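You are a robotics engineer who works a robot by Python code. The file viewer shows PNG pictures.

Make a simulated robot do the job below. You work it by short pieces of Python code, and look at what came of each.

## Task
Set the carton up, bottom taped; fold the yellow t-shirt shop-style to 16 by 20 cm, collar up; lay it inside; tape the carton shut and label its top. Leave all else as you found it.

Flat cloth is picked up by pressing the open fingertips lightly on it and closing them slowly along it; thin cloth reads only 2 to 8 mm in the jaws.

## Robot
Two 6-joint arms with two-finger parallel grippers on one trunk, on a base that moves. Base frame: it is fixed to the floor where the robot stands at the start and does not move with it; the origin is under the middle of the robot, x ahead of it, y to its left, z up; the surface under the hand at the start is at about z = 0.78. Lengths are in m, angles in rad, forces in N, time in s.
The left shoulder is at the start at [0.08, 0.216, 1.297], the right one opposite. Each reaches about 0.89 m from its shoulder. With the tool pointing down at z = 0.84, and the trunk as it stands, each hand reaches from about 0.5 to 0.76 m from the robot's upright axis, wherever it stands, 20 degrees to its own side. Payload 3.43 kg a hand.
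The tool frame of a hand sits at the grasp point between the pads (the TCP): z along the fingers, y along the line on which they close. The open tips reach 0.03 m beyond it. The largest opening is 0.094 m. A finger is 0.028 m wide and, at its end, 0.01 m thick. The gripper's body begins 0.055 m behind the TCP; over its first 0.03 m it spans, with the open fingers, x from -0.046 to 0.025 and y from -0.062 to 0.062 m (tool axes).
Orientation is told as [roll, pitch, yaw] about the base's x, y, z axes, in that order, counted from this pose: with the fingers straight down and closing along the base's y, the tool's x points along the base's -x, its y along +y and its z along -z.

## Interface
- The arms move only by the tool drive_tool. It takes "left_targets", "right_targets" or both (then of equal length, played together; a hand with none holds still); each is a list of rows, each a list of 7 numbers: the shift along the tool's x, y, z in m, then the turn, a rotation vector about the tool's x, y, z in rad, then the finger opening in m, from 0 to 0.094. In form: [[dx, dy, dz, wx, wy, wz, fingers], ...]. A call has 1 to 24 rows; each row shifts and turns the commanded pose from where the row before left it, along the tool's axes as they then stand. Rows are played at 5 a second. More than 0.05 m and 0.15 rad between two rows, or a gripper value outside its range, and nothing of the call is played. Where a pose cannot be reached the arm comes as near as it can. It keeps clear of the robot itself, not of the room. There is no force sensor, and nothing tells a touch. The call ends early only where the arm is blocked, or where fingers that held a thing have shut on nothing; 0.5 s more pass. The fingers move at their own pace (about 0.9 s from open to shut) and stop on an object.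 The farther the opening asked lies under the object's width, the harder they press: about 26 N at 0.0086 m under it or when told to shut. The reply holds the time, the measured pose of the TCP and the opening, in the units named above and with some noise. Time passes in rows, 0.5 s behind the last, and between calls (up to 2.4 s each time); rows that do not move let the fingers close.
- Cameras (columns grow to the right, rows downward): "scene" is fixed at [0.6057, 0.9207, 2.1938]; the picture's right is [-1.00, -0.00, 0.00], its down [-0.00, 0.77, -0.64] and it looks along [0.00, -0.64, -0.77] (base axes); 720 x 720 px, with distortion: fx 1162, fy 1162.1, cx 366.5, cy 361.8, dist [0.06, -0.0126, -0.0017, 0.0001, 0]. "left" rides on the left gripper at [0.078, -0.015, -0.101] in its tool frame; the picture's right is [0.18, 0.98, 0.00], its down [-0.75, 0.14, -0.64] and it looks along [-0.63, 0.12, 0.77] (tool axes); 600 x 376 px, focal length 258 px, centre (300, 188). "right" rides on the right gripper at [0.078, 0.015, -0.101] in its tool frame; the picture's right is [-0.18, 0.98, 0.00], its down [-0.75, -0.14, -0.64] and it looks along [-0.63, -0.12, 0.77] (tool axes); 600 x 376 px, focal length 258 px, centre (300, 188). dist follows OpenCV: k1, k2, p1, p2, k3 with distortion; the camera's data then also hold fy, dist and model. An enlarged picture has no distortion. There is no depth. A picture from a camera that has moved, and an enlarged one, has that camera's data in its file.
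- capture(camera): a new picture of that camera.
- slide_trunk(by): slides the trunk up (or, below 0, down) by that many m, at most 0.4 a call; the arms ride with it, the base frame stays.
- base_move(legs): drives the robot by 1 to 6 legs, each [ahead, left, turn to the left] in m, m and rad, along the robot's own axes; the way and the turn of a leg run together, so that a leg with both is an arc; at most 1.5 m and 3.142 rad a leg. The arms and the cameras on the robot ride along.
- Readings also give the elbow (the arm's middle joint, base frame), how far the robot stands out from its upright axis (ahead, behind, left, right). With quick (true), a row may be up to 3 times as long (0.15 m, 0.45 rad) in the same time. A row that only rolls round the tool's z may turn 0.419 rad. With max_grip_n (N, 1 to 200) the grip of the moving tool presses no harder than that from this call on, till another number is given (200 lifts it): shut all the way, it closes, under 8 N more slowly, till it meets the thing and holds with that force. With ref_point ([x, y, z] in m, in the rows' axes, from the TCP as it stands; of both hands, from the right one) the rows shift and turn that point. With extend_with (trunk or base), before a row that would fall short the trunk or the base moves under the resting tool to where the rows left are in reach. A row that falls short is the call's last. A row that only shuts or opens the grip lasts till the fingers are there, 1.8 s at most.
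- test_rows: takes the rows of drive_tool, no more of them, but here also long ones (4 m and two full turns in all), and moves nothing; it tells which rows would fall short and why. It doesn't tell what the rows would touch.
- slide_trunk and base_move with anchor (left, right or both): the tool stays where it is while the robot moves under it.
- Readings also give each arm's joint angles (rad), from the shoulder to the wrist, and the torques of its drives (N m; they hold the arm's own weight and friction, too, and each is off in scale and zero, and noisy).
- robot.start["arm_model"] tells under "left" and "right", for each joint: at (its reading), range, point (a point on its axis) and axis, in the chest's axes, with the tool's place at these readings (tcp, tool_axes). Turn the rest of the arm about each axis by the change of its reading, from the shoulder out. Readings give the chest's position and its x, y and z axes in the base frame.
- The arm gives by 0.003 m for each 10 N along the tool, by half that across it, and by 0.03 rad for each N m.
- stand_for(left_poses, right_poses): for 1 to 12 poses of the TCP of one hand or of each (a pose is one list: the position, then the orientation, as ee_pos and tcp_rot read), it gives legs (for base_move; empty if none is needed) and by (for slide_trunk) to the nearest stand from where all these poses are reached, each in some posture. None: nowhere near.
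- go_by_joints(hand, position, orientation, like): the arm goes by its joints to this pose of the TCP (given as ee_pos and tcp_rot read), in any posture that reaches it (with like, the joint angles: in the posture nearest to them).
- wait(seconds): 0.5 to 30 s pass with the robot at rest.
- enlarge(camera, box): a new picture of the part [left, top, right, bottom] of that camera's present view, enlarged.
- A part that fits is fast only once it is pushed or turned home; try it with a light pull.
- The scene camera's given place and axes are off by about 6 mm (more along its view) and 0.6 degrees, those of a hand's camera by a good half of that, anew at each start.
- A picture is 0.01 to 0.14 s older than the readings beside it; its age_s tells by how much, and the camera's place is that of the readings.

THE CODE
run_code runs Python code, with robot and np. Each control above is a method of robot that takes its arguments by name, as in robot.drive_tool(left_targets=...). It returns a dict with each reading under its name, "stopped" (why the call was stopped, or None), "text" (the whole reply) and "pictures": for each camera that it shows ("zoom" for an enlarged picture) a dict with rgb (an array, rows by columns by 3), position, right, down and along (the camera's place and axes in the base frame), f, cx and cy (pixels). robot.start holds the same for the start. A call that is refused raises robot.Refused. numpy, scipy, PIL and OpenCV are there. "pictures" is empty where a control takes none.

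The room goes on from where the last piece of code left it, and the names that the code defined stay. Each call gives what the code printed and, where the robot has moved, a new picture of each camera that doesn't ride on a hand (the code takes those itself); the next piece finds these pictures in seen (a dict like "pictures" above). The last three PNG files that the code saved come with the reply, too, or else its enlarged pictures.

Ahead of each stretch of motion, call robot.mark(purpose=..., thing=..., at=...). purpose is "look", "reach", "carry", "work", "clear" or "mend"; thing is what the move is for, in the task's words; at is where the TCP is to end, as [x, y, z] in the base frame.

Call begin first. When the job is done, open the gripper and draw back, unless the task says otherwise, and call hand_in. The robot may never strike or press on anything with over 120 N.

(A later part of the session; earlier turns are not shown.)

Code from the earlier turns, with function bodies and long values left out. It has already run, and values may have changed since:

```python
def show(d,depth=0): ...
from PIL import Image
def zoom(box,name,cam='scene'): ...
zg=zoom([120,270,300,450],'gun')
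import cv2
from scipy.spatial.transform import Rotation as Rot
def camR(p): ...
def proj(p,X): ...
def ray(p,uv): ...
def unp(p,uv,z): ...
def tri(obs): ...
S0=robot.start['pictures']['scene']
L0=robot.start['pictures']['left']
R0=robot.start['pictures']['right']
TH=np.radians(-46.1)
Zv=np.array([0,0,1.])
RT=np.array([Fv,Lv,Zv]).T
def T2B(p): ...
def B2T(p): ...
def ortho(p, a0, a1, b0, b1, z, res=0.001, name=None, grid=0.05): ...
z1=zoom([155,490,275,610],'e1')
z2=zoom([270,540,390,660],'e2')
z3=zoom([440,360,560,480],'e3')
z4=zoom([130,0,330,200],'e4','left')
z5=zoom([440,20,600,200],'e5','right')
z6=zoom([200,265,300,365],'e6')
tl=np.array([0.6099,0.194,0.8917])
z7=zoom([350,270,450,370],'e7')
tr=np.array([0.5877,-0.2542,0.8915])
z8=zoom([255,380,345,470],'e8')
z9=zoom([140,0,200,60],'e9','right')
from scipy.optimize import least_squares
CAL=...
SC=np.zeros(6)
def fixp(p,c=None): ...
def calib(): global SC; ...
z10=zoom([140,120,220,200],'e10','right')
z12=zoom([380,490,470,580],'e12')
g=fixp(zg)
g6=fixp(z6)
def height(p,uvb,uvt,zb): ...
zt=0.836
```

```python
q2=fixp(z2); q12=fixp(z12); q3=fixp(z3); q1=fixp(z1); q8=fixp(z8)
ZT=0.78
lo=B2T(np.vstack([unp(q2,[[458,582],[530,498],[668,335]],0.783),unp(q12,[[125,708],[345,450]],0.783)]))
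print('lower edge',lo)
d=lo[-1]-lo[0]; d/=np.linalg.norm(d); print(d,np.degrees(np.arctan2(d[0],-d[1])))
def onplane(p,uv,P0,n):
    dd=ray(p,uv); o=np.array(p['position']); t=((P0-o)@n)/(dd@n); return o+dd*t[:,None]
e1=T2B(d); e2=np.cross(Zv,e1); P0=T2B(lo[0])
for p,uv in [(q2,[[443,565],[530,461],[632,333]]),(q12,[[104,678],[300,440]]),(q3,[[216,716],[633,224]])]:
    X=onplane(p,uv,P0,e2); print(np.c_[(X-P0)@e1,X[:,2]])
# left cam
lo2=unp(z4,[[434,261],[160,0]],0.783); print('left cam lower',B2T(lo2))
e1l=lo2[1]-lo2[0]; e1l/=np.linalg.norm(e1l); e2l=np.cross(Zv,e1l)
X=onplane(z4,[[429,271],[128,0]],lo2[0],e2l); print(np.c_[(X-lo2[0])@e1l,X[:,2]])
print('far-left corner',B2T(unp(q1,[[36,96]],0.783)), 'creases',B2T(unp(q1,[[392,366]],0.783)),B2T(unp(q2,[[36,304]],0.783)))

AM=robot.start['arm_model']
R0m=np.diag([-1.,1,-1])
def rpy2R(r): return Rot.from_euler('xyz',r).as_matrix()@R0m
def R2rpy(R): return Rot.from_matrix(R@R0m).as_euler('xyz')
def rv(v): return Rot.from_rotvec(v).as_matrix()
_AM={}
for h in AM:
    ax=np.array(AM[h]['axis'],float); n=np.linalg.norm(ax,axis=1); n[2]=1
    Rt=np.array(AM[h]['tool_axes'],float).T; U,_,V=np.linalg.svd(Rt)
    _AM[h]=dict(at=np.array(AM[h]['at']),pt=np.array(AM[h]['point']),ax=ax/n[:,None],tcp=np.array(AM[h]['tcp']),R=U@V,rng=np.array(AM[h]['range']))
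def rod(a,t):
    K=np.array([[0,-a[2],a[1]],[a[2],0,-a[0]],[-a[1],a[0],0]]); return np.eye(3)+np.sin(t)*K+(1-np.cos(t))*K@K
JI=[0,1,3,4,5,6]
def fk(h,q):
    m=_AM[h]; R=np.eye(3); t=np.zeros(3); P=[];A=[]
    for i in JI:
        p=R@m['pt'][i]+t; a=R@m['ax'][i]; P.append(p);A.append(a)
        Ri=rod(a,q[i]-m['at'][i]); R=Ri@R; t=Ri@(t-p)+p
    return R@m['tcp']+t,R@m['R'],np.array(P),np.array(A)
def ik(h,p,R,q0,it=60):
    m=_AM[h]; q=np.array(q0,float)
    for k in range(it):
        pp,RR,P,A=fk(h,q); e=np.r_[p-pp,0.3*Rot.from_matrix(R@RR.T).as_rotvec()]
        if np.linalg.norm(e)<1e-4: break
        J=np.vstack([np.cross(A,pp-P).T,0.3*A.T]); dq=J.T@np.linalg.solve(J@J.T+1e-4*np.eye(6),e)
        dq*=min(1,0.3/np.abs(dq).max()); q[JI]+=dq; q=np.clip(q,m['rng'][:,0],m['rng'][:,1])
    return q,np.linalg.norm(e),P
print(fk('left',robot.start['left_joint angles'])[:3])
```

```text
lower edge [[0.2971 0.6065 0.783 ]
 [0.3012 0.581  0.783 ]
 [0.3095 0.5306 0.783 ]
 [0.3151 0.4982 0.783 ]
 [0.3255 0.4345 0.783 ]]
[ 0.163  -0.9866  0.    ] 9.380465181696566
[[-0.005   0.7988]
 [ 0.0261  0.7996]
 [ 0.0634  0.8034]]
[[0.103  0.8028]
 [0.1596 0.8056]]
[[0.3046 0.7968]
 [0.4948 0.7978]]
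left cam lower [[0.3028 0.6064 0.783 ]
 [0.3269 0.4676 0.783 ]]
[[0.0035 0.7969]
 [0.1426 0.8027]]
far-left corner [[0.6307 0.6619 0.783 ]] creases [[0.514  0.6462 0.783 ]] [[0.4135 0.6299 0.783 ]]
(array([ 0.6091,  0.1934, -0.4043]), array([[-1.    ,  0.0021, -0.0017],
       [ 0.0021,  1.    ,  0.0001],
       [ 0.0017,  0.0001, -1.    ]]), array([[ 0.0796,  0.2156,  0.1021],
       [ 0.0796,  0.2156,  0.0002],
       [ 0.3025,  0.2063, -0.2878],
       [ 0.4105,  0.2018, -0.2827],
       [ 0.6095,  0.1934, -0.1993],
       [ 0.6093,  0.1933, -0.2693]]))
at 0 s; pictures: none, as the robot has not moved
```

```python
ST=dict(robot.start)
def nz(v): v=np.array(v,float); return v/np.linalg.norm(v)
def mkR(z,y=None,x=None):
    z=nz(z)
    if y is not None:
        y=np.array(y,float); y=nz(y-z*(y@z)); x=np.cross(y,z)
    else:
        x=np.array(x,float); x=nz(x-z*(x@z)); y=np.cross(z,x)
    return np.array([x,y,z]).T
def Rz(t): return rod(np.array([0,0,1.]),t)
def Rx(t): return rod(np.array([1.,0,0]),t)
def Ry(t): return rod(np.array([0,1.,0]),t)
rad=np.radians
# everything below in TABLE frame (a,b,z)
def chest_now():
    return B2T(ST['chest position']), RT.T@np.array(ST['chest axes']).T
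def ikT(h,p,R,chest=None,q0=None):
    c,Rc=chest_now() if chest is None else (np.array(chest[:3],float),Rz(chest[3] if len(chest)>3 else 0))
    q0=ST[h+'_joint angles'] if q0 is None else q0
    q,e,P=ik(h,Rc.T@(np.array(p)-c),Rc.T@R,q0)
    return q,e,P@Rc.T+c
def margin(h,q):
    r=_AM[h]['rng']; return min(min(q[i]-r[i,0],r[i,1]-q[i]) for i in JI)
# carton model: bottom L panel frame: origin at left fold, near flap edge; e1 along the length, e2 tube axis, e3 normal
CW,CL,CH,CF=0.237,0.267,0.10,0.117
def handL(O,Rc,th,s=0.195,dep=0.01,pitch=0,toe=0):
    e1,e2,e3=Rc.T; w=np.cos(th)*e1+np.sin(th)*e3; n=-np.sin(th)*e1+np.cos(th)*e3
    z=np.cos(toe)*e2+np.sin(toe)*w; z=np.cos(pitch)*z-np.sin(pitch)*n
    return O+s*w+dep*e2+0.003*n, mkR(z,x=-w)
def handR(O,Rc,th,s=0.12,dep=0.01,pitch=0,toe=0):
    e1,e2,e3=Rc.T; w=np.cos(th)*e1+np.sin(th)*e3; n=-np.sin(th)*e1+np.cos(th)*e3
    z=np.cos(toe)*e2+np.sin(toe)*w; z=np.cos(pitch)*z-np.sin(pitch)*n
    return O+CL*e1+s*w+dep*e2, mkR(z,x=w)
Rflat=np.array([[0.163,-0.9866,0],[0.9866,0.163,0],[0,0,1]]).T
Oflat=np.array([0.2985,0.611,0.7815])
Rup=np.array([[0,-1,0],[0,0,-1],[1,0,0]],float).T
Oup=np.array([0.35,0.53,0.78+0.334])
for ba in [-0.25,-0.15,-0.08]:
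  for cz in [1.3,1.4,1.5]:
    ch=[ba,0.36,cz]; out=[]
    for h,f in [('left',handL),('right',handR)]:
        q=np.array(ST[h+'_joint angles'])
        for O,Rc,th in [(Oflat,Rflat,rad(4 if h=='left' else 30)),(Oup,Rup,rad(90))]:
            p,R=f(O,Rc,th,pitch=rad(12) if Rc is Rflat else 0)
            q0=np.array([0,0.2,0,1.2,0,-0.3,1.57*(1 if h=='left' else -1)]) if Rc is Rflat else np.array(ST[h+'_joint angles'])
            best=None
            for sg in [1,-1]:
                qq=q0.copy(); qq[6]*=sg
                r=ikT(h,p,R,ch,qq)
                if best is None or r[1]<best[1]-1e-3: best=r
            print(ba,cz,h,np.round(best[0][JI],2),round(best[1],3),np.round(best[2][2],2))
```

```text
-0.25 1.3 left [-0.53  0.06  1.31 -1.49 -0.67  0.13] 0.0 [-0.12  0.55  0.94]
-0.25 1.3 left [-0.06  1.43  0.33  0.   -1.75  0.06] 0.033 [0.19 0.55 1.34]
-0.25 1.3 right [-0.26 -0.    1.5  -1.06 -0.23 -1.02] 0.0 [-0.14  0.15  0.94]
-0.25 1.3 right [-0.18  1.19  0.84 -0.   -2.01  3.  ] 0.097 [0.17 0.21 1.2 ]
-0.25 1.4 left [-0.53  0.26  0.67 -2.   -0.75  0.8 ] 0.0 [-0.06  0.51  1.06]
-0.25 1.4 left [-0.06  1.37  0.16  0.   -1.51  0.06] 0.039 [0.18 0.55 1.31]
-0.25 1.4 right [-0.26  0.11  1.03 -2.44 -0.31  0.4 ] 0.0 [-0.1   0.16  1.04]
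-0.25 1.4 right [-0.18  1.07  0.77  0.   -1.84  3.  ] 0.097 [0.16 0.21 1.26]
-0.25 1.5 left [-0.53  0.35  0.33 -2.3  -0.8   1.19] 0.071 [0.   0.47 1.2 ]
-0.25 1.5 left [-0.06  1.21  0.21  0.   -1.35  0.06] 0.055 [0.16 0.56 1.36]
-0.25 1.5 right [-0.26  0.49  0.06  0.24  0.84 -2.22] 0.03 [-0.02  0.19  1.17]
-0.25 1.5 right [-0.18  1.07  0.46  0.   -1.53  3.  ] 0.097 [0.16 0.21 1.36]
-0.15 1.3 left [-0.72 -0.17  1.55 -1.46 -0.85  0.14] 0.0 [-0.09  0.59  0.94]
-0.15 1.3 left [-0.07  1.07  1.12  0.   -2.01  0.07] 0.065 [0.26 0.55 1.16]
-0.15 1.3 right [-0.36 -0.26  1.76 -1.23 -0.32 -0.83] 0.0 [-0.13  0.12  0.94]
-0.15 1.3 right [-0.24  0.93  1.49 -0.1  -2.01  3.  ] 0.179 [0.23 0.22 1.11]
-0.15 1.4 left [-0.72 -0.02  1.05 -1.77 -0.86  0.61] 0.0 [-0.05  0.56  1.04]
-0.15 1.4 left [-0.07  0.93  1.07  0.   -1.99  0.07] 0.0 [0.24 0.55 1.21]
-0.15 1.4 right [-0.36 -0.17  1.34 -2.17 -0.37  0.15] 0.0 [-0.09  0.14  1.04]
-0.15 1.4 right [-0.23  0.75  1.44 -0.04 -2.01  3.  ] 0.123 [0.2  0.21 1.16]
-0.15 1.5 left [-0.71  0.21  0.42 -2.09 -0.96  1.11] 0.032 [0.05 0.47 1.17]
-0.15 1.5 left [-0.07  0.85  0.89  0.   -1.75  0.07] 0.0 [0.23 0.56 1.29]
-0.15 1.5 right [-0.36  0.11  0.6   0.46  0.73 -2.4 ] 0.0 [0.   0.17 1.14]
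-0.15 1.5 right [-0.22  0.63  1.31  0.   -1.94  3.  ] 0.107 [0.17 0.2  1.23]
-0.08 1.3 left [-0.92 -0.3   1.66 -1.45 -1.04  0.19] 0.0 [-0.04  0.63  0.94]
-0.08 1.3 left [-0.08  0.91  1.53  0.   -2.01  0.08] 0.159 [0.31 0.55 1.11]
-0.08 1.3 right [-0.5  -0.44  1.88 -1.42 -0.43 -0.62] 0.0 [-0.11  0.09  0.96]
-0.08 1.3 right [-0.3   0.83  1.84 -0.2  -2.01  3.  ] 0.26 [0.28 0.23 1.08]
-0.08 1.4 left [-0.92 -0.16  1.18 -1.65 -1.03  0.58] 0.0 [-0.01  0.59  1.04]
-0.08 1.4 left [-0.08  0.73  1.48  0.   -2.01  0.08] 0.072 [0.27 0.55 1.15]
-0.08 1.4 right [-0.5  -0.33  1.47 -2.04 -0.49  0.07] 0.0 [-0.07  0.11  1.05]
-0.08 1.4 right [-0.28  0.6   1.76 -0.09 -2.01  3.  ] 0.171 [0.23 0.21 1.12]
-0.08 1.5 left [-0.91  0.32  0.03 -1.99 -1.19  1.31] 0.015 [0.06 0.49 1.15]
-0.08 1.5 left [-0.08  0.61  1.34  0.   -1.95  0.08] 0.0 [0.24 0.56 1.22]
-0.08 1.5 right [-0.49 -0.1   0.85  0.67  0.74 -2.55] 0.0 [0.   0.14 1.14]
-0.08 1.5 right [-0.25  0.44  1.63 -0.01 -2.01  3.  ] 0.118 [0.18 0.19 1.19]
at 0 s; pictures: none, as the robot has not moved
```

```python
HANDS=['left','right']
CMD={}; GAP={'left':0.094,'right':0.094}
def meas(h): return B2T(ST[h+'_ee_pos']), RT.T@rpy2R(ST[h+'_tcp_rot'])
def sync(hs=HANDS):
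    for h in hs: CMD[h]=meas(h)
def upd(r):
    for k,v in r.items():
        if k not in('pictures','text'): ST[k]=v
def status():
    for h in HANDS:
        p,R=meas(h); e=p-CMD[h][0]; er=Rot.from_matrix(R@CMD[h][1].T).as_rotvec()
        print(h,'p',p,'err mm',np.round(e*1000,1),'rot err',np.round(er,3),'gap',ST[h+'_finger_gap'],'q',np.round(np.array(ST[h+'_joint angles'])[JI],2),'tau',np.array(ST[h+'_joint torques'])[JI])
    c,Rc=chest_now(); print('t',ST['t'],'chest',c,'yaw',round(np.degrees(np.arctan2(Rc[1,0],Rc[0,0])),1),'stopped',ST.get('stopped'))
sync()
def mark(purpose,thing,at): robot.mark(purpose=purpose,thing=thing,at=[float(x) for x in T2B(at)])
def base_to(a,b,yaw=0.0,anchor=None):
    x,y,hd=ST['robot x, y, heading']; tgt=T2B([a,b,0])[:2]-[x,y]; th=(TH+yaw)-hd
    d=np.array([[np.cos(hd),np.sin(hd)],[-np.sin(hd),np.cos(hd)]])@tgt
    if abs(th)>1e-3:
        V=np.array([[np.sin(th),-(1-np.cos(th))],[1-np.cos(th),np.sin(th)]])/th; d=np.linalg.solve(V,d)
    kw={'anchor':anchor} if anchor else {}
    r=robot.base_move(legs=[[float(d[0]),float(d[1]),float(th)]],**kw); upd(r); sync(); status(); return r
def trunk_to(z,anchor=None):
    kw={'anchor':anchor} if anchor else {}
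    r=robot.slide_trunk(by=float(z-ST['chest position'][2]),**kw); upd(r); sync(); status(); return r
mark('reach','carton',[0.46,0.57,0.89])
r=base_to(-0.15,0.38)
print(r['text'])
```

```text
left p [0.461  0.5721 0.8922] err mm [0. 0. 0.] rot err [0. 0. 0.] gap 0.094 q [-0.04  0.56  1.41  0.   -1.97  0.04] tau [-0.41 23.12  6.81 -0.07  0.08  0.04]
right p [0.4401 0.124  0.8913] err mm [0. 0. 0.] rot err [0. 0. 0.] gap 0.094 q [ 0.08  0.5   1.51  0.   -2.01 -0.08] tau [-0.88 17.08  4.28 -0.22 -0.24 -0.18]
t 2.8 chest [-0.1482  0.3761  1.2965] yaw 0.2 stopped None
t: 2.8
left_ee_pos: [0.7319, 0.0645, 0.8922]
left_tcp_rot: [0.002, 0.002, -0.803]
left_finger_gap: 0.094
left_joint angles: [-0.042, 0.559, 0.0, 1.41, 0.0, -1.969, 0.04]
left_joint torques: [-0.41, 23.12, -1.39, 6.81, -0.07, 0.08, 0.04]
left_elbow: [0.528, 0.294, 1.009]
right_ee_pos: [0.3945, -0.2311, 0.8913]
right_tcp_rot: [0.002, 0.0, -0.801]
right_finger_gap: 0.094
right_joint angles: [0.075, 0.497, 0.0, 1.51, 0.0, -2.007, -0.075]
right_joint torques: [-0.88, 17.08, -2.26, 4.28, -0.22, -0.24, -0.18]
right_elbow: [0.201, 0.003, 0.996]
trunk travel left (down, up): [-0.628, 0.212]
robot x, y, heading: [0.1711, 0.3691, -0.798]
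stands out: [0.66, 0.35, 0.35, 0.38]
chest position: [0.1682, 0.3676, 1.2965]
chest axes: [[0.6954, -0.7187, -0.0001], [0.7187, 0.6954, 0.0013], [-0.0008, -0.0009, 1.0]]
at 3 s; pictures: scene
```

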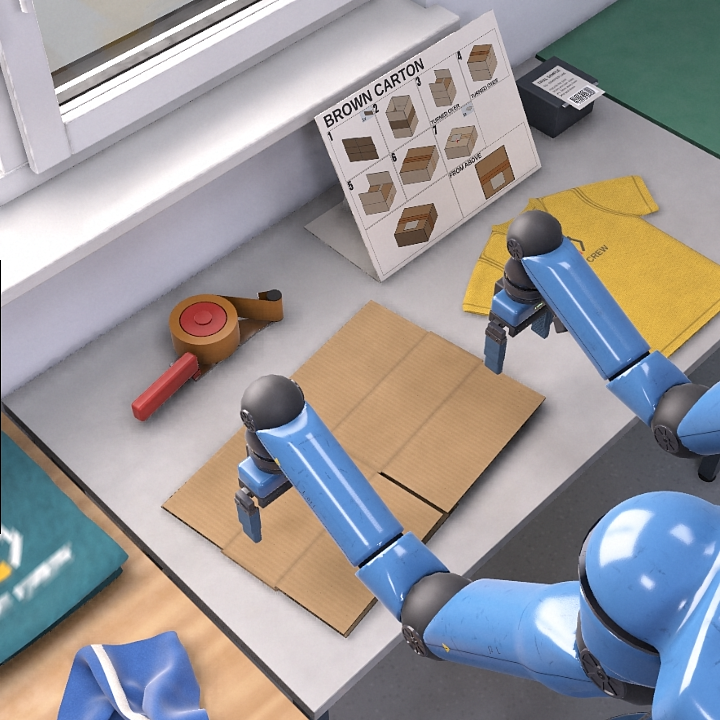

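```python
def cap(c,name=None):
    r=robot.capture(camera=c); p=r['pictures'][c]; Image.fromarray(p['rgb']).save((name or c)+'.png'); return p
za=zoom([365,455,475,565],'a1'); zb=zoom([350,165,450,265],'a2')
L1=cap('left'); R1=cap('right')
Image.fromarray(np.vstack([L1['rgb'][::-1,::-1],R1['rgb'][::-1,::-1]])).save('both.png')
import os; os.remove('left.png'); os.remove('right.png')
```

```text
at 3 s; pictures: a1.png, a2.png, both.png
```

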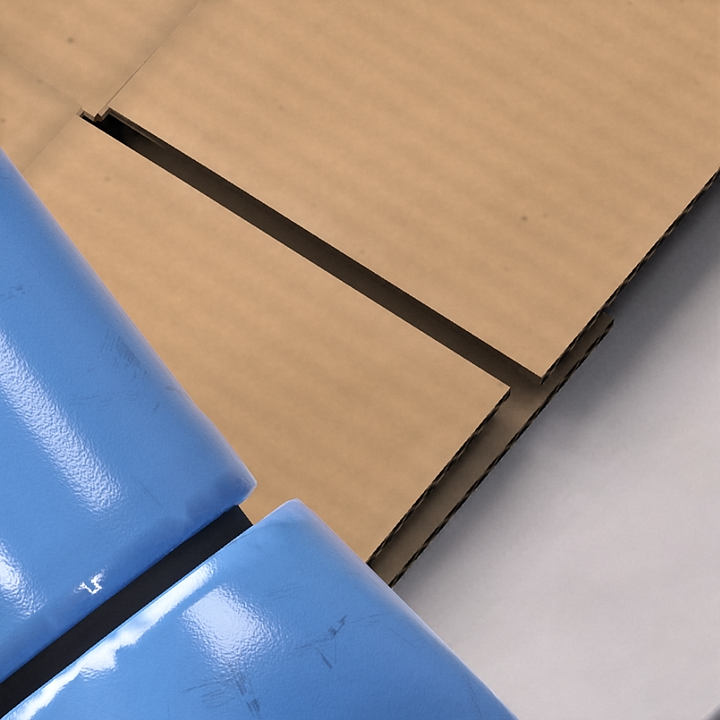

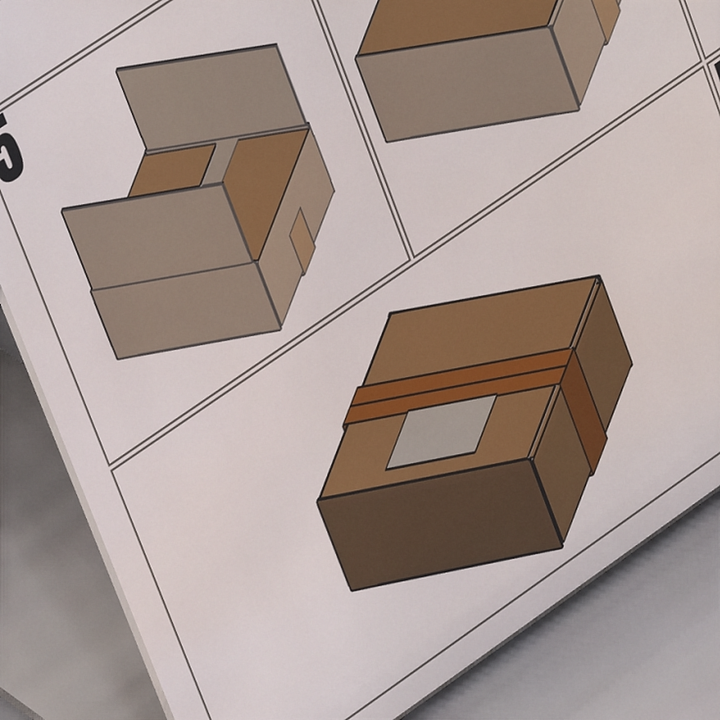

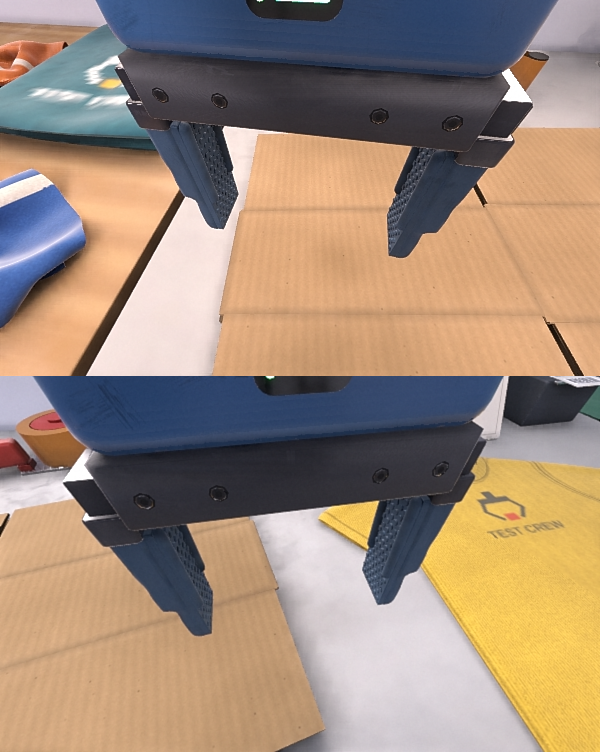

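```python
zf1=zoom([215,450,315,550],'f1'); zf2=zoom([470,280,570,380],'f2')
for h,zz in [('left',zf1),('right',zf2)]:
    p=np.array(ST[h+'_ee_pos']); R=rpy2R(ST[h+'_tcp_rot'])
    print(proj(fixp(zz),[p+R@np.array(v) for v in [[0.014,0.057,0.03],[-0.014,0.057,0.03],[0.014,0.047,0.03],[0.014,-0.047,0.03],[-0.014,-0.047,0.03]]]))
```

```text
[[298.9416 677.6803]
 [202.2837 582.7896]
 [340.6976 645.6009]
 [721.7992 352.816 ]
 [624.4332 263.3438]]
[[202.754  683.502 ]
 [103.1912 608.0839]
 [235.451  657.9708]
 [534.8044 424.2227]
 [435.3721 352.6595]]
at 3 s; pictures: f1.png, f2.png
```

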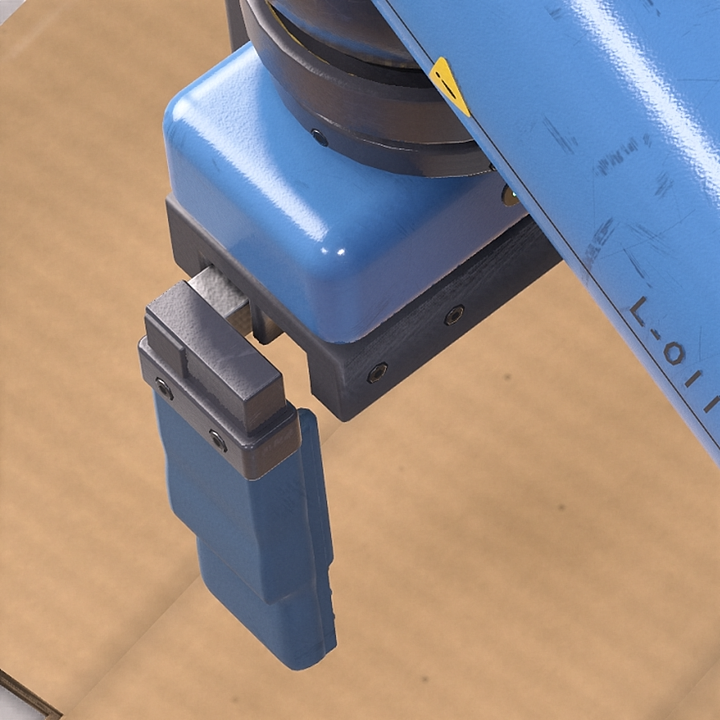

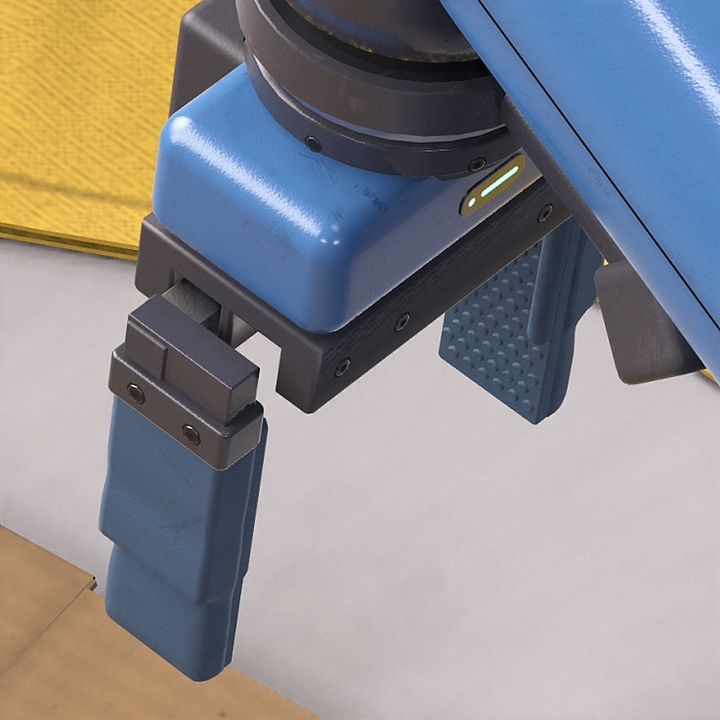

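```python
def tp(h,v): return np.array(ST[h+'_ee_pos'])+rpy2R(ST[h+'_tcp_rot'])@np.array(v)
CAL+=[(zf2,[536,424],tp('right',[0.014,-0.047,0.03])),(zf2,[438,354],tp('right',[-0.014,-0.047,0.03])),(zf1,[338,646],tp('left',[0.014,0.047,0.03])),(zf2,[232,660],tp('right',[0.014,0.047,0.03]))]
calib()
def slerp(R0_,R1_,t): return rv(Rot.from_matrix(R1_@R0_.T).as_rotvec()*t)@R0_
def ang(Ra,Rb): return np.linalg.norm(Rot.from_matrix(Ra@Rb.T).as_rotvec())
def plan(wps,v=0.2,w=0.65,ease=True,start=None,smooth=0):
    """wps: {hand:[(p,R,g),...]} equal counts -> {hand:[(p,R,g)] per row}; v m/s, w rad/s (scalars or per segment)"""
    hs=list(wps); n=len(wps[hs[0]])
    K={h:[((start or CMD)[h][0],(start or CMD)[h][1],GAP[h])] for h in hs}
    for h in hs:
        for x in wps[h]:
            pv=K[h][-1]; x=tuple(x)+(None,)*(3-len(x))
            K[h].append((pv[0] if x[0] is None else np.array(x[0],float),pv[1] if x[1] is None else x[1],pv[2] if x[2] is None else x[2]))
    vs=np.broadcast_to(v,n); ws=np.broadcast_to(w,n)
    T=[max(max(np.linalg.norm(K[h][i+1][0]-K[h][i][0])/vs[i],ang(K[h][i+1][1],K[h][i][1])/ws[i],abs(K[h][i+1][2]-K[h][i][2])/0.12,1e-3) for h in hs) for i in range(n)]
    cum=np.r_[0,np.cumsum(T)]; N=max(1,int(np.ceil(cum[-1]/0.2-1e-6)))
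    if ease and N>=3:
        sp=np.ones(N+1); sp[0]=sp[-1]=0.5
    else: sp=np.ones(N)
    ts=np.cumsum(sp)/sp.sum()*cum[-1]
    out={}
    for h in hs:
        out[h]=[]
        for t in ts:
            i=min(n-1,max(0,np.searchsorted(cum,t-1e-9)-1)); u=min(1,(t-cum[i])/T[i]); A,B=K[h][i],K[h][i+1]
            out[h].append((A[0]+(B[0]-A[0])*u,slerp(A[1],B[1],u),A[2]+(B[2]-A[2])*u))
        for _ in range(smooth):
            P=np.array([K[h][0][0]]+[x[0] for x in out[h]]); P[1:-1]=0.25*P[:-2]+0.5*P[1:-1]+0.25*P[2:]
            out[h]=[(P[i+1],x[1],x[2]) for i,x in enumerate(out[h])]
    return out
def torows(h,seq,st=None):
    p,R=st or CMD[h]; rows=[]
    for p2,R2,g in seq:
        rows.append([float(x) for x in np.r_[R.T@(p2-p),Rot.from_matrix(R.T@R2).as_rotvec(),min(0.094,max(0,g))]]); p,R=p2,R2
    return rows
def handpts(h,p,R,g):
    s=1 if h=='right' else -1; P=[]
    for x in(-0.014,0.014):
        for y in(-1,1):
            P+=[[x,y*(g/2+0.01),0.03],[x,y*g/2,0.03],[x,y*(g/2+0.014),0.005],[x,y*(g/2+0.016),-0.055]]
    for x in(-0.046,0.025):
        for y in(-0.052,0.052): P+=[[x,y,-0.055],[x,y,-0.11]]
    for dx in(-0.02,0.02):
        for dy in(-0.02,0.02):
            for dz in (-0.03,0.015): P.append([0.078+dx,s*0.015+dy,-0.101+dz])
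    return np.array(P)@R.T+p
def check(pl,chest=None,q0=None,verbose=0):
    res={}
    for h,seq in pl.items():
        q=np.array(ST[h+'_joint angles']) if q0 is None else q0[h]; worst=0;mm=9;dq=0;zmin=9;zarm=9
        for k,(p,R,g) in enumerate(seq):
            q2,e,P=ikT(h,p,R,chest,q); dq=max(dq,np.abs(q2-q).max()); q=q2; worst=max(worst,e); mm=min(mm,margin(h,q))
            H=handpts(h,p,R,g); H=H[H[:,0]>0.245]
            if len(H): zmin=min(zmin,H[:,2].min())
            arm=np.array([P[2]+(P[4]-P[2])*t for t in np.linspace(0,1,8)]+[P[4]+(p-P[4])*0.4]); arm=arm[arm[:,0]>0.21]
            if len(arm): zarm=min(zarm,arm[:,2].min()-0.045)
            if verbose and (k%verbose==0 or k==len(seq)-1): print('  ',h,k,np.round(p,3),'q',np.round(q[JI],2),'e%.3f'%e,'elb',np.round(P[2],2),'wr',np.round(P[4],2))
        print('check',h,'rows',len(seq),'ikerr %.4f margin %.2f dq %.2f handzmin %.4f armzmin %.3f'%(worst,mm,dq,zmin,zarm),'q',np.round(q[JI],2))
        res[h]=(q,worst)
    return res
def run(pl,hold=0,quiet=False,**kw):
    pl={h:list(s)+[s[-1]]*hold for h,s in pl.items()}
    N=len(next(iter(pl.values()))); nc=int(np.ceil(N/24)); sz=int(np.ceil(N/nc))
    for i in range(0,N,sz):
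        args={h+'_targets':torows(h,s[i:i+sz]) for h,s in pl.items()}
        r=robot.drive_tool(**args,**kw); upd(r)
        for h,s in pl.items():
            x=s[i:i+sz][-1]; CMD[h]=(x[0],x[1]); GAP[h]=x[2]
        if r['stopped']:
            print('STOPPED',r['stopped']); status(); sync(list(pl)); return r
        extra=[l for l in r['text'].split('\n') if not l.startswith(('t:','left_','right_','trunk travel','robot x','stands out','chest'))]
        if extra: print(extra)
    if not quiet: status()
    return r
def go(left=None,right=None,v=0.2,w=0.65,hold=0,smooth=0,dry=False,verbose=0,ease=True,force=False,**kw):
    wps={h:x for h,x in(('left',left),('right',right)) if x is not None}
    pl=plan(wps,v,w,ease,smooth=smooth); c=check(pl,verbose=verbose)
    if dry: return pl
    if max(x[1] for x in c.values())>0.003 and not force: raise Exception('IK fails')
    return run(pl,hold,**kw)
qa=fixp(za)
print('bottom L flap right corner',B2T(unp(qa,[[613,319],[392,583]],0.783)))
print('near slot crease',tri([(qa,[104,113]),(L1,[599-549,375-321])]))
for z in [0.795,0.8]: print(z,B2T(unp(qa,[[509,388],[541,378],[80,112]],z)))
```

```text
[ 0.0004  0.0016  0.0006 -0.0022 -0.0003  0.0086] [-0.2 -0.3  0.1 -0.5  0.3 -0.2  0.2 -0.2  0.2 -0.1  0.5 -0.4 -0.2  0.2 -0.1  0.2  0.4 -0.3  0.2 -0.3  0.2  0.3 -0.6  0.4]
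bottom L flap right corner [[0.3406 0.347  0.783 ]
 [0.3263 0.43   0.783 ]]
near slot crease (array([ 0.5997, -0.0593,  0.7873]), [np.float64(0.0034816622726630947), np.float64(0.0034816622726632704)])
0.795 [[0.3387 0.3824 0.795 ]
 [0.3357 0.3755 0.795 ]
 [0.4549 0.4004 0.795 ]]
0.8 [[0.3366 0.3849 0.8   ]
 [0.3337 0.378  0.8   ]
 [0.4524 0.4028 0.8   ]]
at 3 s; pictures: none, as the robot has not moved
```

```python
e1=nz([0.165,-0.986,0]); e2=np.cross(Zv,e1); Rflat=np.array([e1,e2,Zv]).T
Oflat=np.array([0.2971,0.6065,0.7815])-0.004*e1
def Rflap(Rc,th,pitch=0,toe=0):
    a1,a2,a3=Rc.T; w=np.cos(th)*a1+np.sin(th)*a3; n=-np.sin(th)*a1+np.cos(th)*a3
    z=np.cos(toe)*a2+np.sin(toe)*w
    return mkR(np.cos(pitch)*z-np.sin(pitch)*n,y=n),w,n
RL,w_,n_=Rflap(Rflat,rad(3),rad(10),rad(15))
gL=0.08
E=Oflat+0.195*e1; E[2]=0.786
pPre=E-0.028*nz(RL[:,2]*[1,1,0])-RL@np.array([0,-(gL/2+0.01),0.03])
RR,wr,nr=Rflap(Rflat,rad(50),rad(12),rad(0))
pRw=Oflat+CL*e1+0.15*wr-0.085*RR[:,2]
print(pPre,pRw)
pl=go(left=[(pPre+[-0.01,0.02,0.05],slerp(CMD['left'][1],RL,0.85),gL),(pPre,RL,gL)],right=[(CMD['right'][0]+(pRw-CMD['right'][0])*0.85,slerp(CMD['right'][1],RR,0.85),0.07),(pRw,RR,0.06)],dry=True,verbose=3,smooth=1)
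r=robot.test_rows(left_targets=torows('left',pl['left']),right_targets=torows('right',pl['right'])); print(r['text'])
```

```text
[0.2795 0.4258 0.8401] [0.2722 0.2516 0.9078]
   left 0 [0.452 0.566 0.892] q [-0.07  0.51  1.48 -0.04 -1.96  0.01] e0.000 elb [0.14 0.58 1.  ] wr [0.45 0.56 1.1 ]
   left 3 [0.412 0.54  0.892] q [-0.21  0.29  1.8  -0.24 -1.84 -0.18] e0.000 elb [0.07 0.56 0.96] wr [0.35 0.5  1.09]
   left 6 [0.37  0.512 0.891] q [-0.38  0.06  2.01 -0.44 -1.61 -0.3 ] e0.000 elb [-0.01  0.57  0.94] wr [0.26 0.46 1.06]
   left 9 [0.327 0.484 0.891] q [-0.57 -0.16  2.12 -0.65 -1.33 -0.33] e0.000 elb [-0.09  0.6   0.93] wr [0.17 0.44 1.02]
   left 12 [0.285 0.456 0.89 ] q [-0.76 -0.34  2.13 -0.93 -1.07 -0.26] e0.000 elb [-0.13  0.65  0.94] wr [0.1  0.43 0.97]
   left 15 [0.277 0.431 0.853] q [-0.8  -0.4   1.91 -1.34 -0.73 -0.04] e0.000 elb [-0.14  0.67  0.95] wr [0.08 0.44 0.89]
   left 16 [0.28  0.426 0.84 ] q [-0.78 -0.39  1.84 -1.46 -0.67  0.04] e0.000 elb [-0.14  0.67  0.95] wr [0.08 0.45 0.87]
check left rows 17 ikerr 0.0001 margin 0.05 dq 0.17 handzmin 0.7853 armzmin 0.914 q [-0.78 -0.39  1.84 -1.46 -0.67  0.04]
   right 0 [0.434 0.129 0.892] q [ 0.07  0.46  1.58  0.02 -1.99 -0.05] e0.000 elb [0.12 0.15 0.99] wr [0.42 0.13 1.1 ]
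   right 3 [0.403 0.152 0.895] q [ 0.07  0.24  1.89  0.11 -1.83  0.1 ] e0.000 elb [0.05 0.15 0.95] wr [0.34 0.13 1.09]
   right 6 [0.372 0.176 0.898] q [ 0.04  0.    2.12  0.15 -1.54  0.24] e0.000 elb [-0.03  0.16  0.93] wr [0.26 0.15 1.07]
   right 9 [0.34  0.2   0.901] q [-0.05 -0.24  2.24  0.1  -1.14  0.4 ] e0.000 elb [-0.12  0.16  0.94] wr [0.19 0.17 1.03]
   right 12 [0.309 0.224 0.904] q [-0.22 -0.44  2.25 -0.18 -0.69  0.78] e0.000 elb [-0.18  0.13  0.95] wr [0.12 0.2  0.99]
   right 15 [0.279 0.247 0.907] q [-0.51 -0.53  2.15 -1.14 -0.54  1.84] e0.000 elb [-0.2   0.09  0.97] wr [0.08 0.24 0.94]
   right 16 [0.272 0.252 0.908] q [-0.58 -0.54  2.13 -1.3  -0.59  2.02] e0.000 elb [-0.2   0.08  0.97] wr [0.07 0.25 0.94]
check right rows 17 ikerr 0.0001 margin 0.01 dq 0.40 handzmin 0.8532 armzmin 0.920 q [-0.58 -0.54  2.13 -1.3  -0.59  2.02]
every row is in reach
at 3 s; pictures: scene
```

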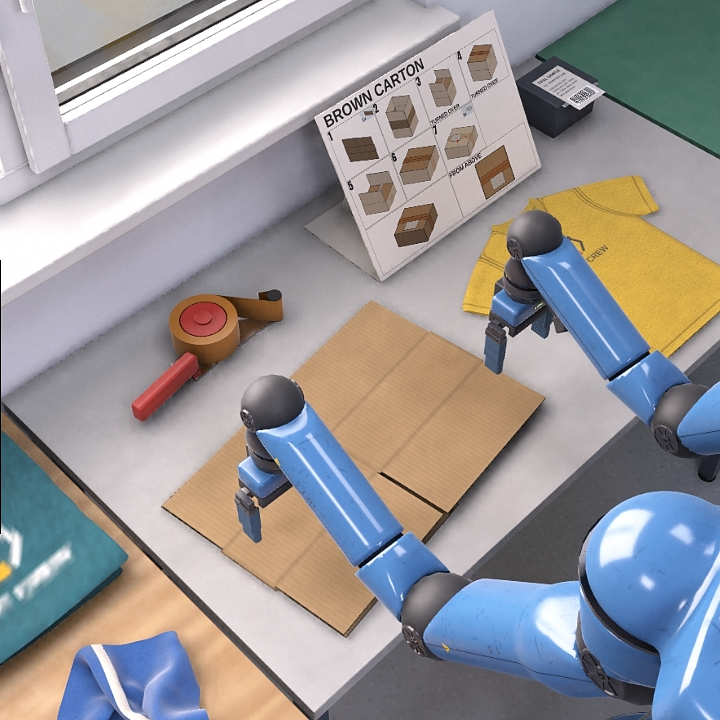

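```python
RRw=Rflap(Rflat,rad(65),0,rad(-28))[0]
pRw=np.array([0.285,0.21,0.94])
mark('reach','carton upper flap',pPre)
r=go(left=[(pPre+[-0.01,0.02,0.05],slerp(CMD['left'][1],RL,0.85),gL),(pPre,RL,gL)],right=[(CMD['right'][0]+(pRw-CMD['right'][0])*0.85,slerp(CMD['right'][1],RRw,0.85),0.07),(pRw,RRw,0.06)],smooth=1)
L2=cap('left'); R2=cap('right')
```

```text
check left rows 17 ikerr 0.0001 margin 0.05 dq 0.17 handzmin 0.7853 armzmin 0.914 q [-0.78 -0.39  1.84 -1.46 -0.67  0.04]
check right rows 17 ikerr 0.0000 margin 0.00 dq 0.11 handzmin 0.8618 armzmin 0.958 q [ 0.12 -0.46  2.38  0.58 -0.92 -0.12]
["left joints allow a turn about the tool's z of: [2.967, -2.967]", "right joints allow a turn about the tool's z of: [3.142, -2.793]"]
left p [0.2801 0.4267 0.84  ] err mm [ 0.6  0.8 -0.1] rot err [-0.002 -0.004  0.001] gap 0.081 q [-0.78 -0.39  1.84 -1.47 -0.67  0.05] tau [-0.3   3.24  7.79 -0.65  0.09 -0.01]
right p [0.2851 0.2116 0.94  ] err mm [0.1 1.6 0. ] rot err [-0.005 -0.002 -0.005] gap 0.059 q [ 0.11 -0.47  2.38  0.57 -0.91 -0.12] tau [-1.38  1.72  5.61  0.15  0.5  -0.17]
t 7.5 chest [-0.1483  0.3778  1.2965] yaw 0.2 stopped None
at 8 s; pictures: scene, left.png, right.png
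```

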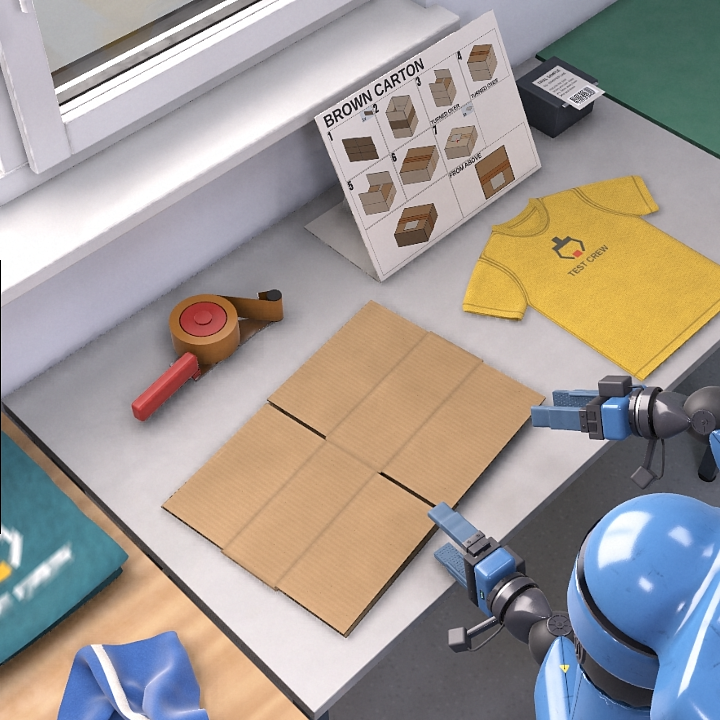

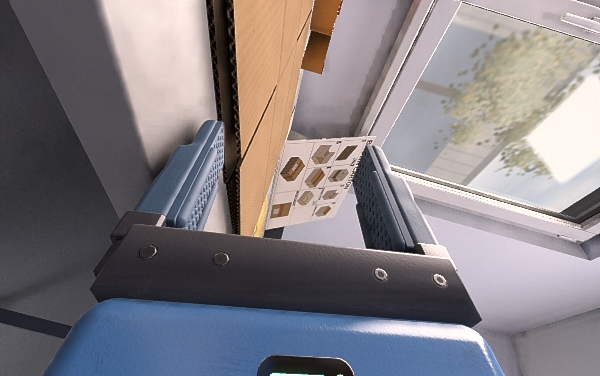

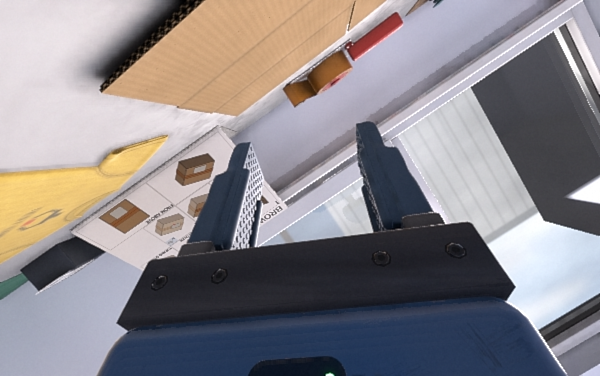

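```python
S1=seen['scene']
zsh=zoom([450,130,720,400],'shirt')
zz=zoom([150,60,310,220],'gap','left')
for uv,nm in [([0,0],'')]: pass
# overlay: edge-plane height lines
im=zz['rgb'].copy()
for z,col in [(0.780,(0,255,0)),(0.783,(0,255,255)),(0.795,(255,0,0)),(0.80,(255,0,255))]:
    P=np.array([Oflat*[1,1,0]+s*e1+[0,0,z] for s in np.arange(0.15,0.28,0.01)])
    for u in proj(zz,T2B(P)): cv2.circle(im,tuple(int(x) for x in u),1,col,-1)
g=ST['left_finger_gap']
for v in [[0.014,-g/2,0.03],[-0.014,-g/2,0.03],[0.014,-g/2-0.01,0.03]]:
    cv2.circle(im,tuple(int(x) for x in proj(zz,tp('left',v))[0]),2,(255,255,255),-1); print(B2T(tp('left',v)))
Image.fromarray(cv2.resize(np.rot90(im),None,fx=2,fy=2)).save('gap.png')
```

```text
[0.3045 0.4361 0.7946]
[0.3018 0.4082 0.7961]
[0.3029 0.4357 0.7848]
at 8 s; pictures: shirt.png, gap.png
```

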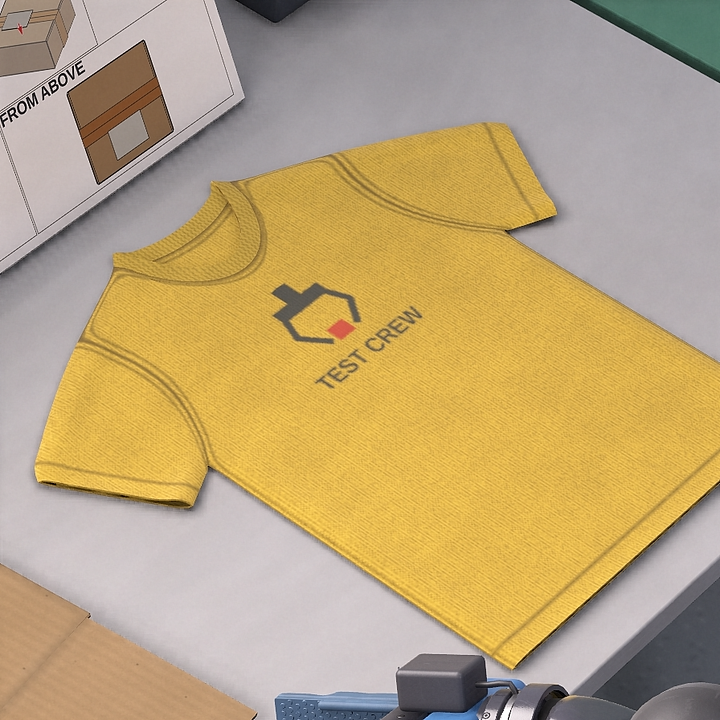

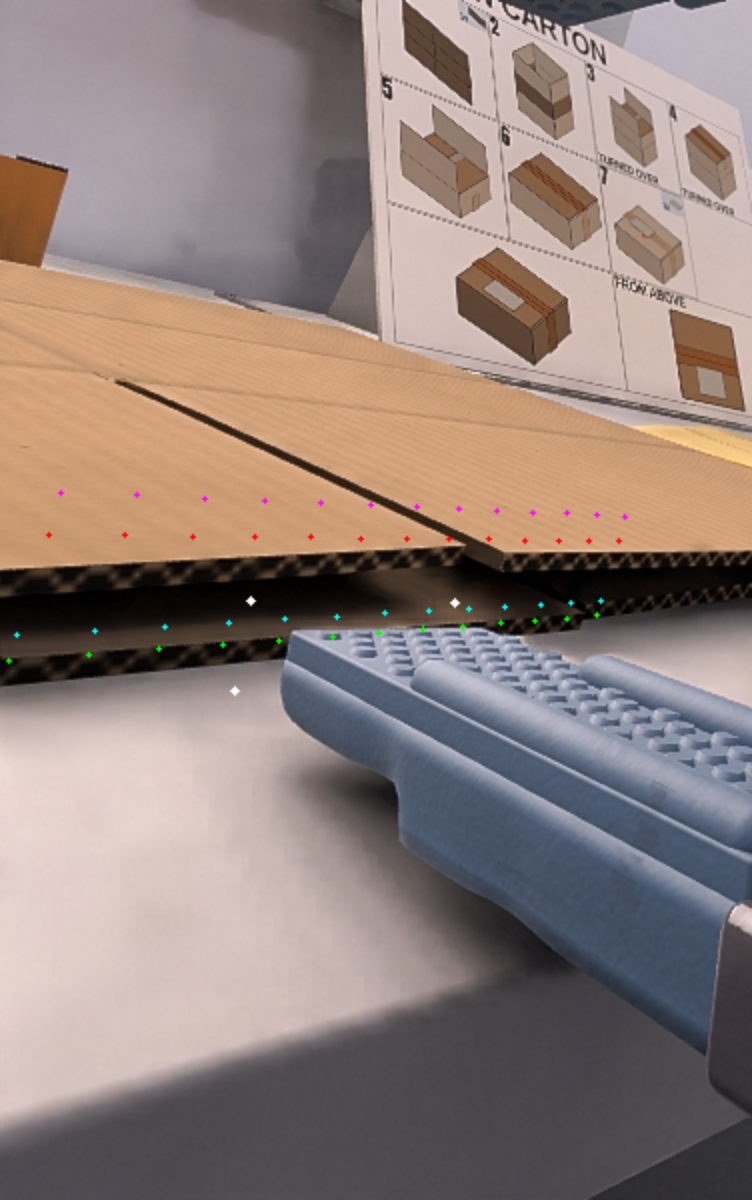

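```python
zr1=zoom([70,0,230,130],'r1','right')
zr2=zoom([200,90,420,230],'r2','right')
zr3=zoom([110,100,420,280],'r3','left')
```

```text
at 8 s; pictures: r1.png, r2.png, r3.png
```

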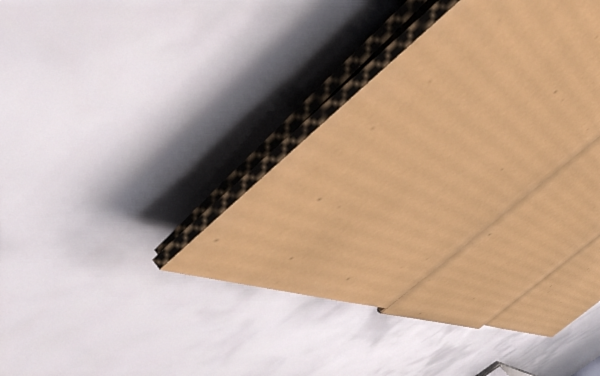

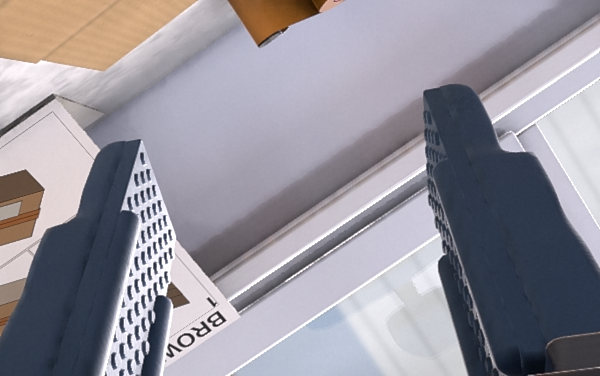

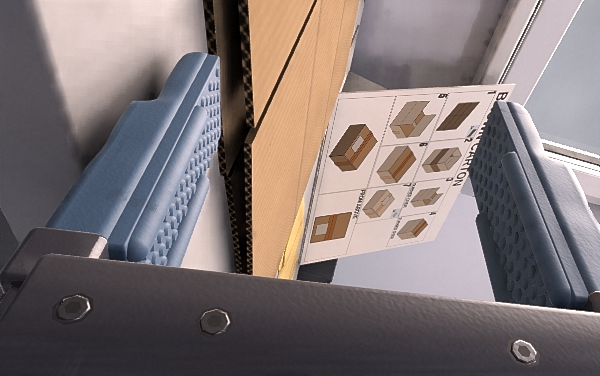

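```python
MOUNT={}
for h,p in(('left',L0),('right',R0)):
    Rt=rpy2R(robot.start[h+'_tcp_rot']); MOUNT[h]=(Rt.T@(np.array(p['position'])-robot.start[h+'_ee_pos']),camR(p)@Rt)
print(MOUNT)
MOUNT['left']=(np.array([0.078,-0.015,-0.101]),MOUNT['left'][1]); MOUNT['right']=(np.array([0.078,0.015,-0.101]),MOUNT['right'][1])
HC={'left':np.zeros(6),'right':np.zeros(6)}
def fixh(p,h,c=None):
    c=HC[h] if c is None else c; q=dict(p); C=camR(p); q['position']=np.array(p['position'])+C.T@c[:3]
    C2=rv(c[3:])@C; q['right'],q['down'],q['along']=C2; return q
def toolpt(p,h,v):
    t,Cm=MOUNT[h]; Rt=camR(p).T@Cm; return np.array(p['position'])+Rt@(np.array(v)-t)
PAD=[('left',z4,[265,224],[0.014,-0.047,0.03]),('left',z4,[268,302],[-0.014,-0.047,0.03]),('left',z4,[571,278],[0.014,0.047,0.03]),('left',z4,[548,348],[-0.014,0.047,0.03]),
('left',zz,[283,146],[0.014,-0.0403,0.03]),('left',zz,[285,243.5],[-0.014,-0.0403,0.03]),
('right',z10,[498,127],[0.014,-0.047,0.03]),('right',z10,[571,292],[-0.014,-0.047,0.03]),('right',z5,[158,205],[0.014,0.047,0.03]),('right',z5,[155,295],[-0.014,0.047,0.03]),
('right',zr2,[140,140],[0.014,-0.0297,0.03]),('right',zr2,[176,237],[-0.014,-0.0297,0.03]),('right',zr2,[423,90],[0.014,0.0297,0.03])]
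PTS={'cardTL':[('scene',S0,[314.5,115.6]),('left',zr3,[514,84]),('right',zr2,[240,315])],
'cardBL':[('scene',S0,[380,280]),('left',zr3,[339,93]),('right',zr2,[55,96])],
'cardBR':[('scene',S0,[540.2,165.8]),('left',zr3,[298,264])],
'nearright':[('scene',z3,[633,224]),('right',zr1,[162,268])],
'rfoldnear':[('scene',z3,[258,10]),('right',zr1,[384,312])],
'rfoldfar':[('scene',z7,[580,438]),('right',zr1,[481,327]),('right',z9,[354,196])],
'farright':[('right',z10,[214,213]),('right',zr1,[554,335]),('scene',S1,[371,300])],
'lowNL':[('scene',z2,[457,582]),('left',z4,[435,262])],
'upNL':[('scene',z2,[443,566]),('left',z4,[430,271])],
'farslot':[('scene',z8,[572,480]),('right',z5,[334,320])],
'botLR':[('scene',za,[613,319]),('left',zz,[290.5,291.5])],
'topWR':[('scene',za,[509,388]),('left',zz,[326.5,231])],
'topLL':[('scene',za,[541,378]),('left',zz,[323,251.5])]}
def fx(cam,p,cs=None):
    if cam=='scene': return fixp(p,None if cs is None else cs[0])
    return fixh(p,cam,None if cs is None else cs[1 if cam=='left' else 2])
def bundle():
    global SC
    def res(x,pr=False):
        cs=x.reshape(3,6); r=[]
        for p,uv,X in CAL:
            q=fixp(p,cs[0]); r+=list(np.cross(X-q['position'],ray(q,uv)[0])/0.0007)
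        for h,p,uv,v in PAD:
            q=fx(h,p,cs); e=np.cross(toolpt(p,h,v)-q['position'],ray(q,uv)[0]); r+=list(e/0.0005)
            if pr: print(h,np.round(np.linalg.norm(e)*1000,1),end='; ')
        for k,obs in PTS.items():
            o=[(fx(c,p,cs),uv) for c,p,uv in obs]; X,e=tri(o)
            for q,uv in o: r+=list(np.cross(X-q['position'],ray(q,uv)[0])/(0.0006+0.001*np.linalg.norm(X-q['position'])))
            if pr: print('\n',k,B2T(X),np.round(np.array(e)*1000,1),end='')
        return np.r_[r,cs[0,:3]/0.005,cs[0,3:]/0.007,cs[1,:3]/0.003,cs[1,3:]/0.005,cs[2,:3]/0.003,cs[2,3:]/0.005]
    s=least_squares(res,np.r_[SC,HC['left'],HC['right']],loss='soft_l1'); res(s.x,True)
    SC,HC['left'],HC['right']=s.x.reshape(3,6); print('\n',s.x.reshape(3,6))
bundle()
```

```text
{'left': (array([ 0.0777, -0.0145, -0.1008]), array([[ 0.1839,  0.9829, -0.0003],
       [-0.7529,  0.1407, -0.6429],
       [-0.6318,  0.1185,  0.7659]])), 'right': (array([ 0.0778,  0.0147, -0.1014]), array([[-0.1843,  0.9829,  0.0003],
       [-0.7533, -0.1411, -0.6423],
       [-0.6312, -0.1186,  0.7664]]))}
left 0.2; left 0.8; left 1.2; left 1.2; left 0.6; left 0.1; right 0.4; right 0.9; right 0.1; right 0.2; right 0.4; right 0.8; right 0.1; 
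 cardTL [0.8924 0.1261 1.0434] [1.4 2.1 1.9]
 cardBL [0.7397 0.1238 0.7879] [0.3 2.5 2.7]
 cardBR [ 0.7519 -0.2975  0.7839] [1.4 1.4]
 nearright [0.3779 0.1178 0.7986] [0.5 0.5]
 rfoldnear [0.4929 0.1343 0.7983] [1.2 1.2]
 rfoldfar [0.5957 0.149  0.7972] [0.4 0.1 0.4]
 farright [0.7104 0.1721 0.7972] [0.3 0.2 0.3]
 lowNL [0.2969 0.6062 0.7823] [0.4 0.4]
 upNL [0.3004 0.6072 0.7862] [0.4 0.4]
 farslot [0.5499 0.4152 0.7938] [0.6 0.6]
 botLR [0.3401 0.3477 0.7844] [0.1 0.1]
 topWR [0.3381 0.3835 0.7967] [0.3 0.3]
 topLL [0.3352 0.3767 0.797 ] [0.4 0.4]
 [[ 0.0009  0.0023  0.0003 -0.0027  0.0002  0.0088]
 [ 0.0046 -0.0035 -0.0021 -0.0008 -0.0005  0.0015]
 [-0.0036 -0.0028 -0.0009 -0.0016  0.0017 -0.0001]]
at 8 s; pictures: none, as the robot has not moved
```

```python
def planeT(p,uv,P0,n): return B2T(onplane(p,uv,T2B(P0),T2B(n)))
def getpt(k): return B2T(tri([(fx(c,p),uv) for c,p,uv in PTS[k]])[0])
zq=zoom([205,90,255,200],'q','left'); q=fixh(zq,'left')
im=zq['rgb'].copy(); print(im.shape)
B0,B1,U0,U1=getpt('lowNL'),getpt('botLR'),getpt('upNL'),getpt('topWR')
for A,B,col in[(B0,B1,(0,255,255)),(U0,U1,(255,0,0))]:
    for dz in (0,-0.003):
        for t in np.arange(0.5,1.001,0.025):
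            u=proj(q,T2B(A+(B-A)*t+[0,0,dz]))[0]; cv2.circle(im,(int(round(u[0])),int(round(u[1]))),1,col,-1)
Image.fromarray(cv2.resize(np.rot90(im),None,fx=2,fy=2,interpolation=cv2.INTER_CUBIC)[400:800]).save('q.png')
print(B0,B1,U0,U1)
```

```text
(376, 600, 3)
[0.2969 0.6062 0.7823] [0.3401 0.3477 0.7844] [0.3004 0.6072 0.7862] [0.3381 0.3835 0.7967]
at 8 s; pictures: q.png
```

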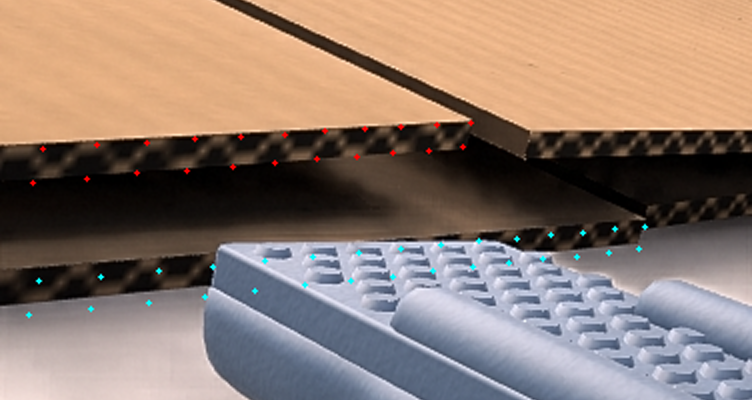

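```python
def padpose(P,R,g,side=-1,zt=0.03): return np.array(P)-R@np.array([0,side*g/2,zt])
Eh=U1-0.022*e1; Eh[2]=0.7912
Rh=Rflap(Rflat,rad(1.5),rad(45),0)[0]
mark('reach','carton upper flap',padpose(Eh+0.004*e2,Rh,gL))
# correct for the steady tracking offset
off=meas('left')[0]-CMD['left'][0]
mid=Eh-0.016*e2+[0,0,0.003]
r=go(left=[(padpose((mid+E-0.028*e2+[0,0,0.011])/2,slerp(RL,Rh,0.5),gL),slerp(RL,Rh,0.5),gL),(padpose(mid,Rh,gL),Rh,gL),(padpose(Eh-0.006*e2,Rh,gL),Rh,gL)],v=[0.15,0.15,0.04])
def look(h,box,name='q',rot=1,sc=1.5,pts=None):
    p=zoom(box,name,h); q=fixh(p,h); im=p['rgb'].copy()
    for X in (pts if pts is not None else []):
        u=proj(q,T2B(X))[0]; cv2.circle(im,(int(round(u[0])),int(round(u[1]))),1,(255,0,0),-1)
    Image.fromarray(cv2.resize(np.rot90(im,rot),None,fx=sc,fy=sc,interpolation=cv2.INTER_CUBIC)).save(name+'.png'); return q
print(B2T(tp('left',[0,-ST['left_finger_gap']/2,0.03])),Eh)
q=look('left',[160,70,280,190],pts=[U1,B1,U1-0.022*e1,U1-0.044*e1])
```

```text
check left rows 8 ikerr 0.0001 margin 0.61 dq 0.23 handzmin 0.7838 armzmin 0.875 q [-0.67 -0.05  1.91 -0.56 -1.3  -0.73]
["left joints allow a turn about the tool's z of: [2.269, -3.665]"]
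left p [0.336  0.4082 0.841 ] err mm [0.7 1.6 0.3] rot err [ 0.005 -0.001 -0.   ] gap 0.081 q [-0.67 -0.05  1.91 -0.56 -1.3  -0.73] tau [-0.22 10.9   7.4  -0.53  0.55 -0.01]
right p [0.2851 0.2115 0.94  ] err mm [0.1 1.5 0. ] rot err [-0.005 -0.002 -0.005] gap 0.059 q [ 0.11 -0.47  2.38  0.57 -0.91 -0.12] tau [-0.42  2.09  5.16  0.12  0.55 -0.16]
t 9.6 chest [-0.1482  0.3777  1.2965] yaw 0.2 stopped None
[0.3289 0.4059 0.7911] [0.3345 0.4052 0.7912]
at 10 s; pictures: scene, q.png
```

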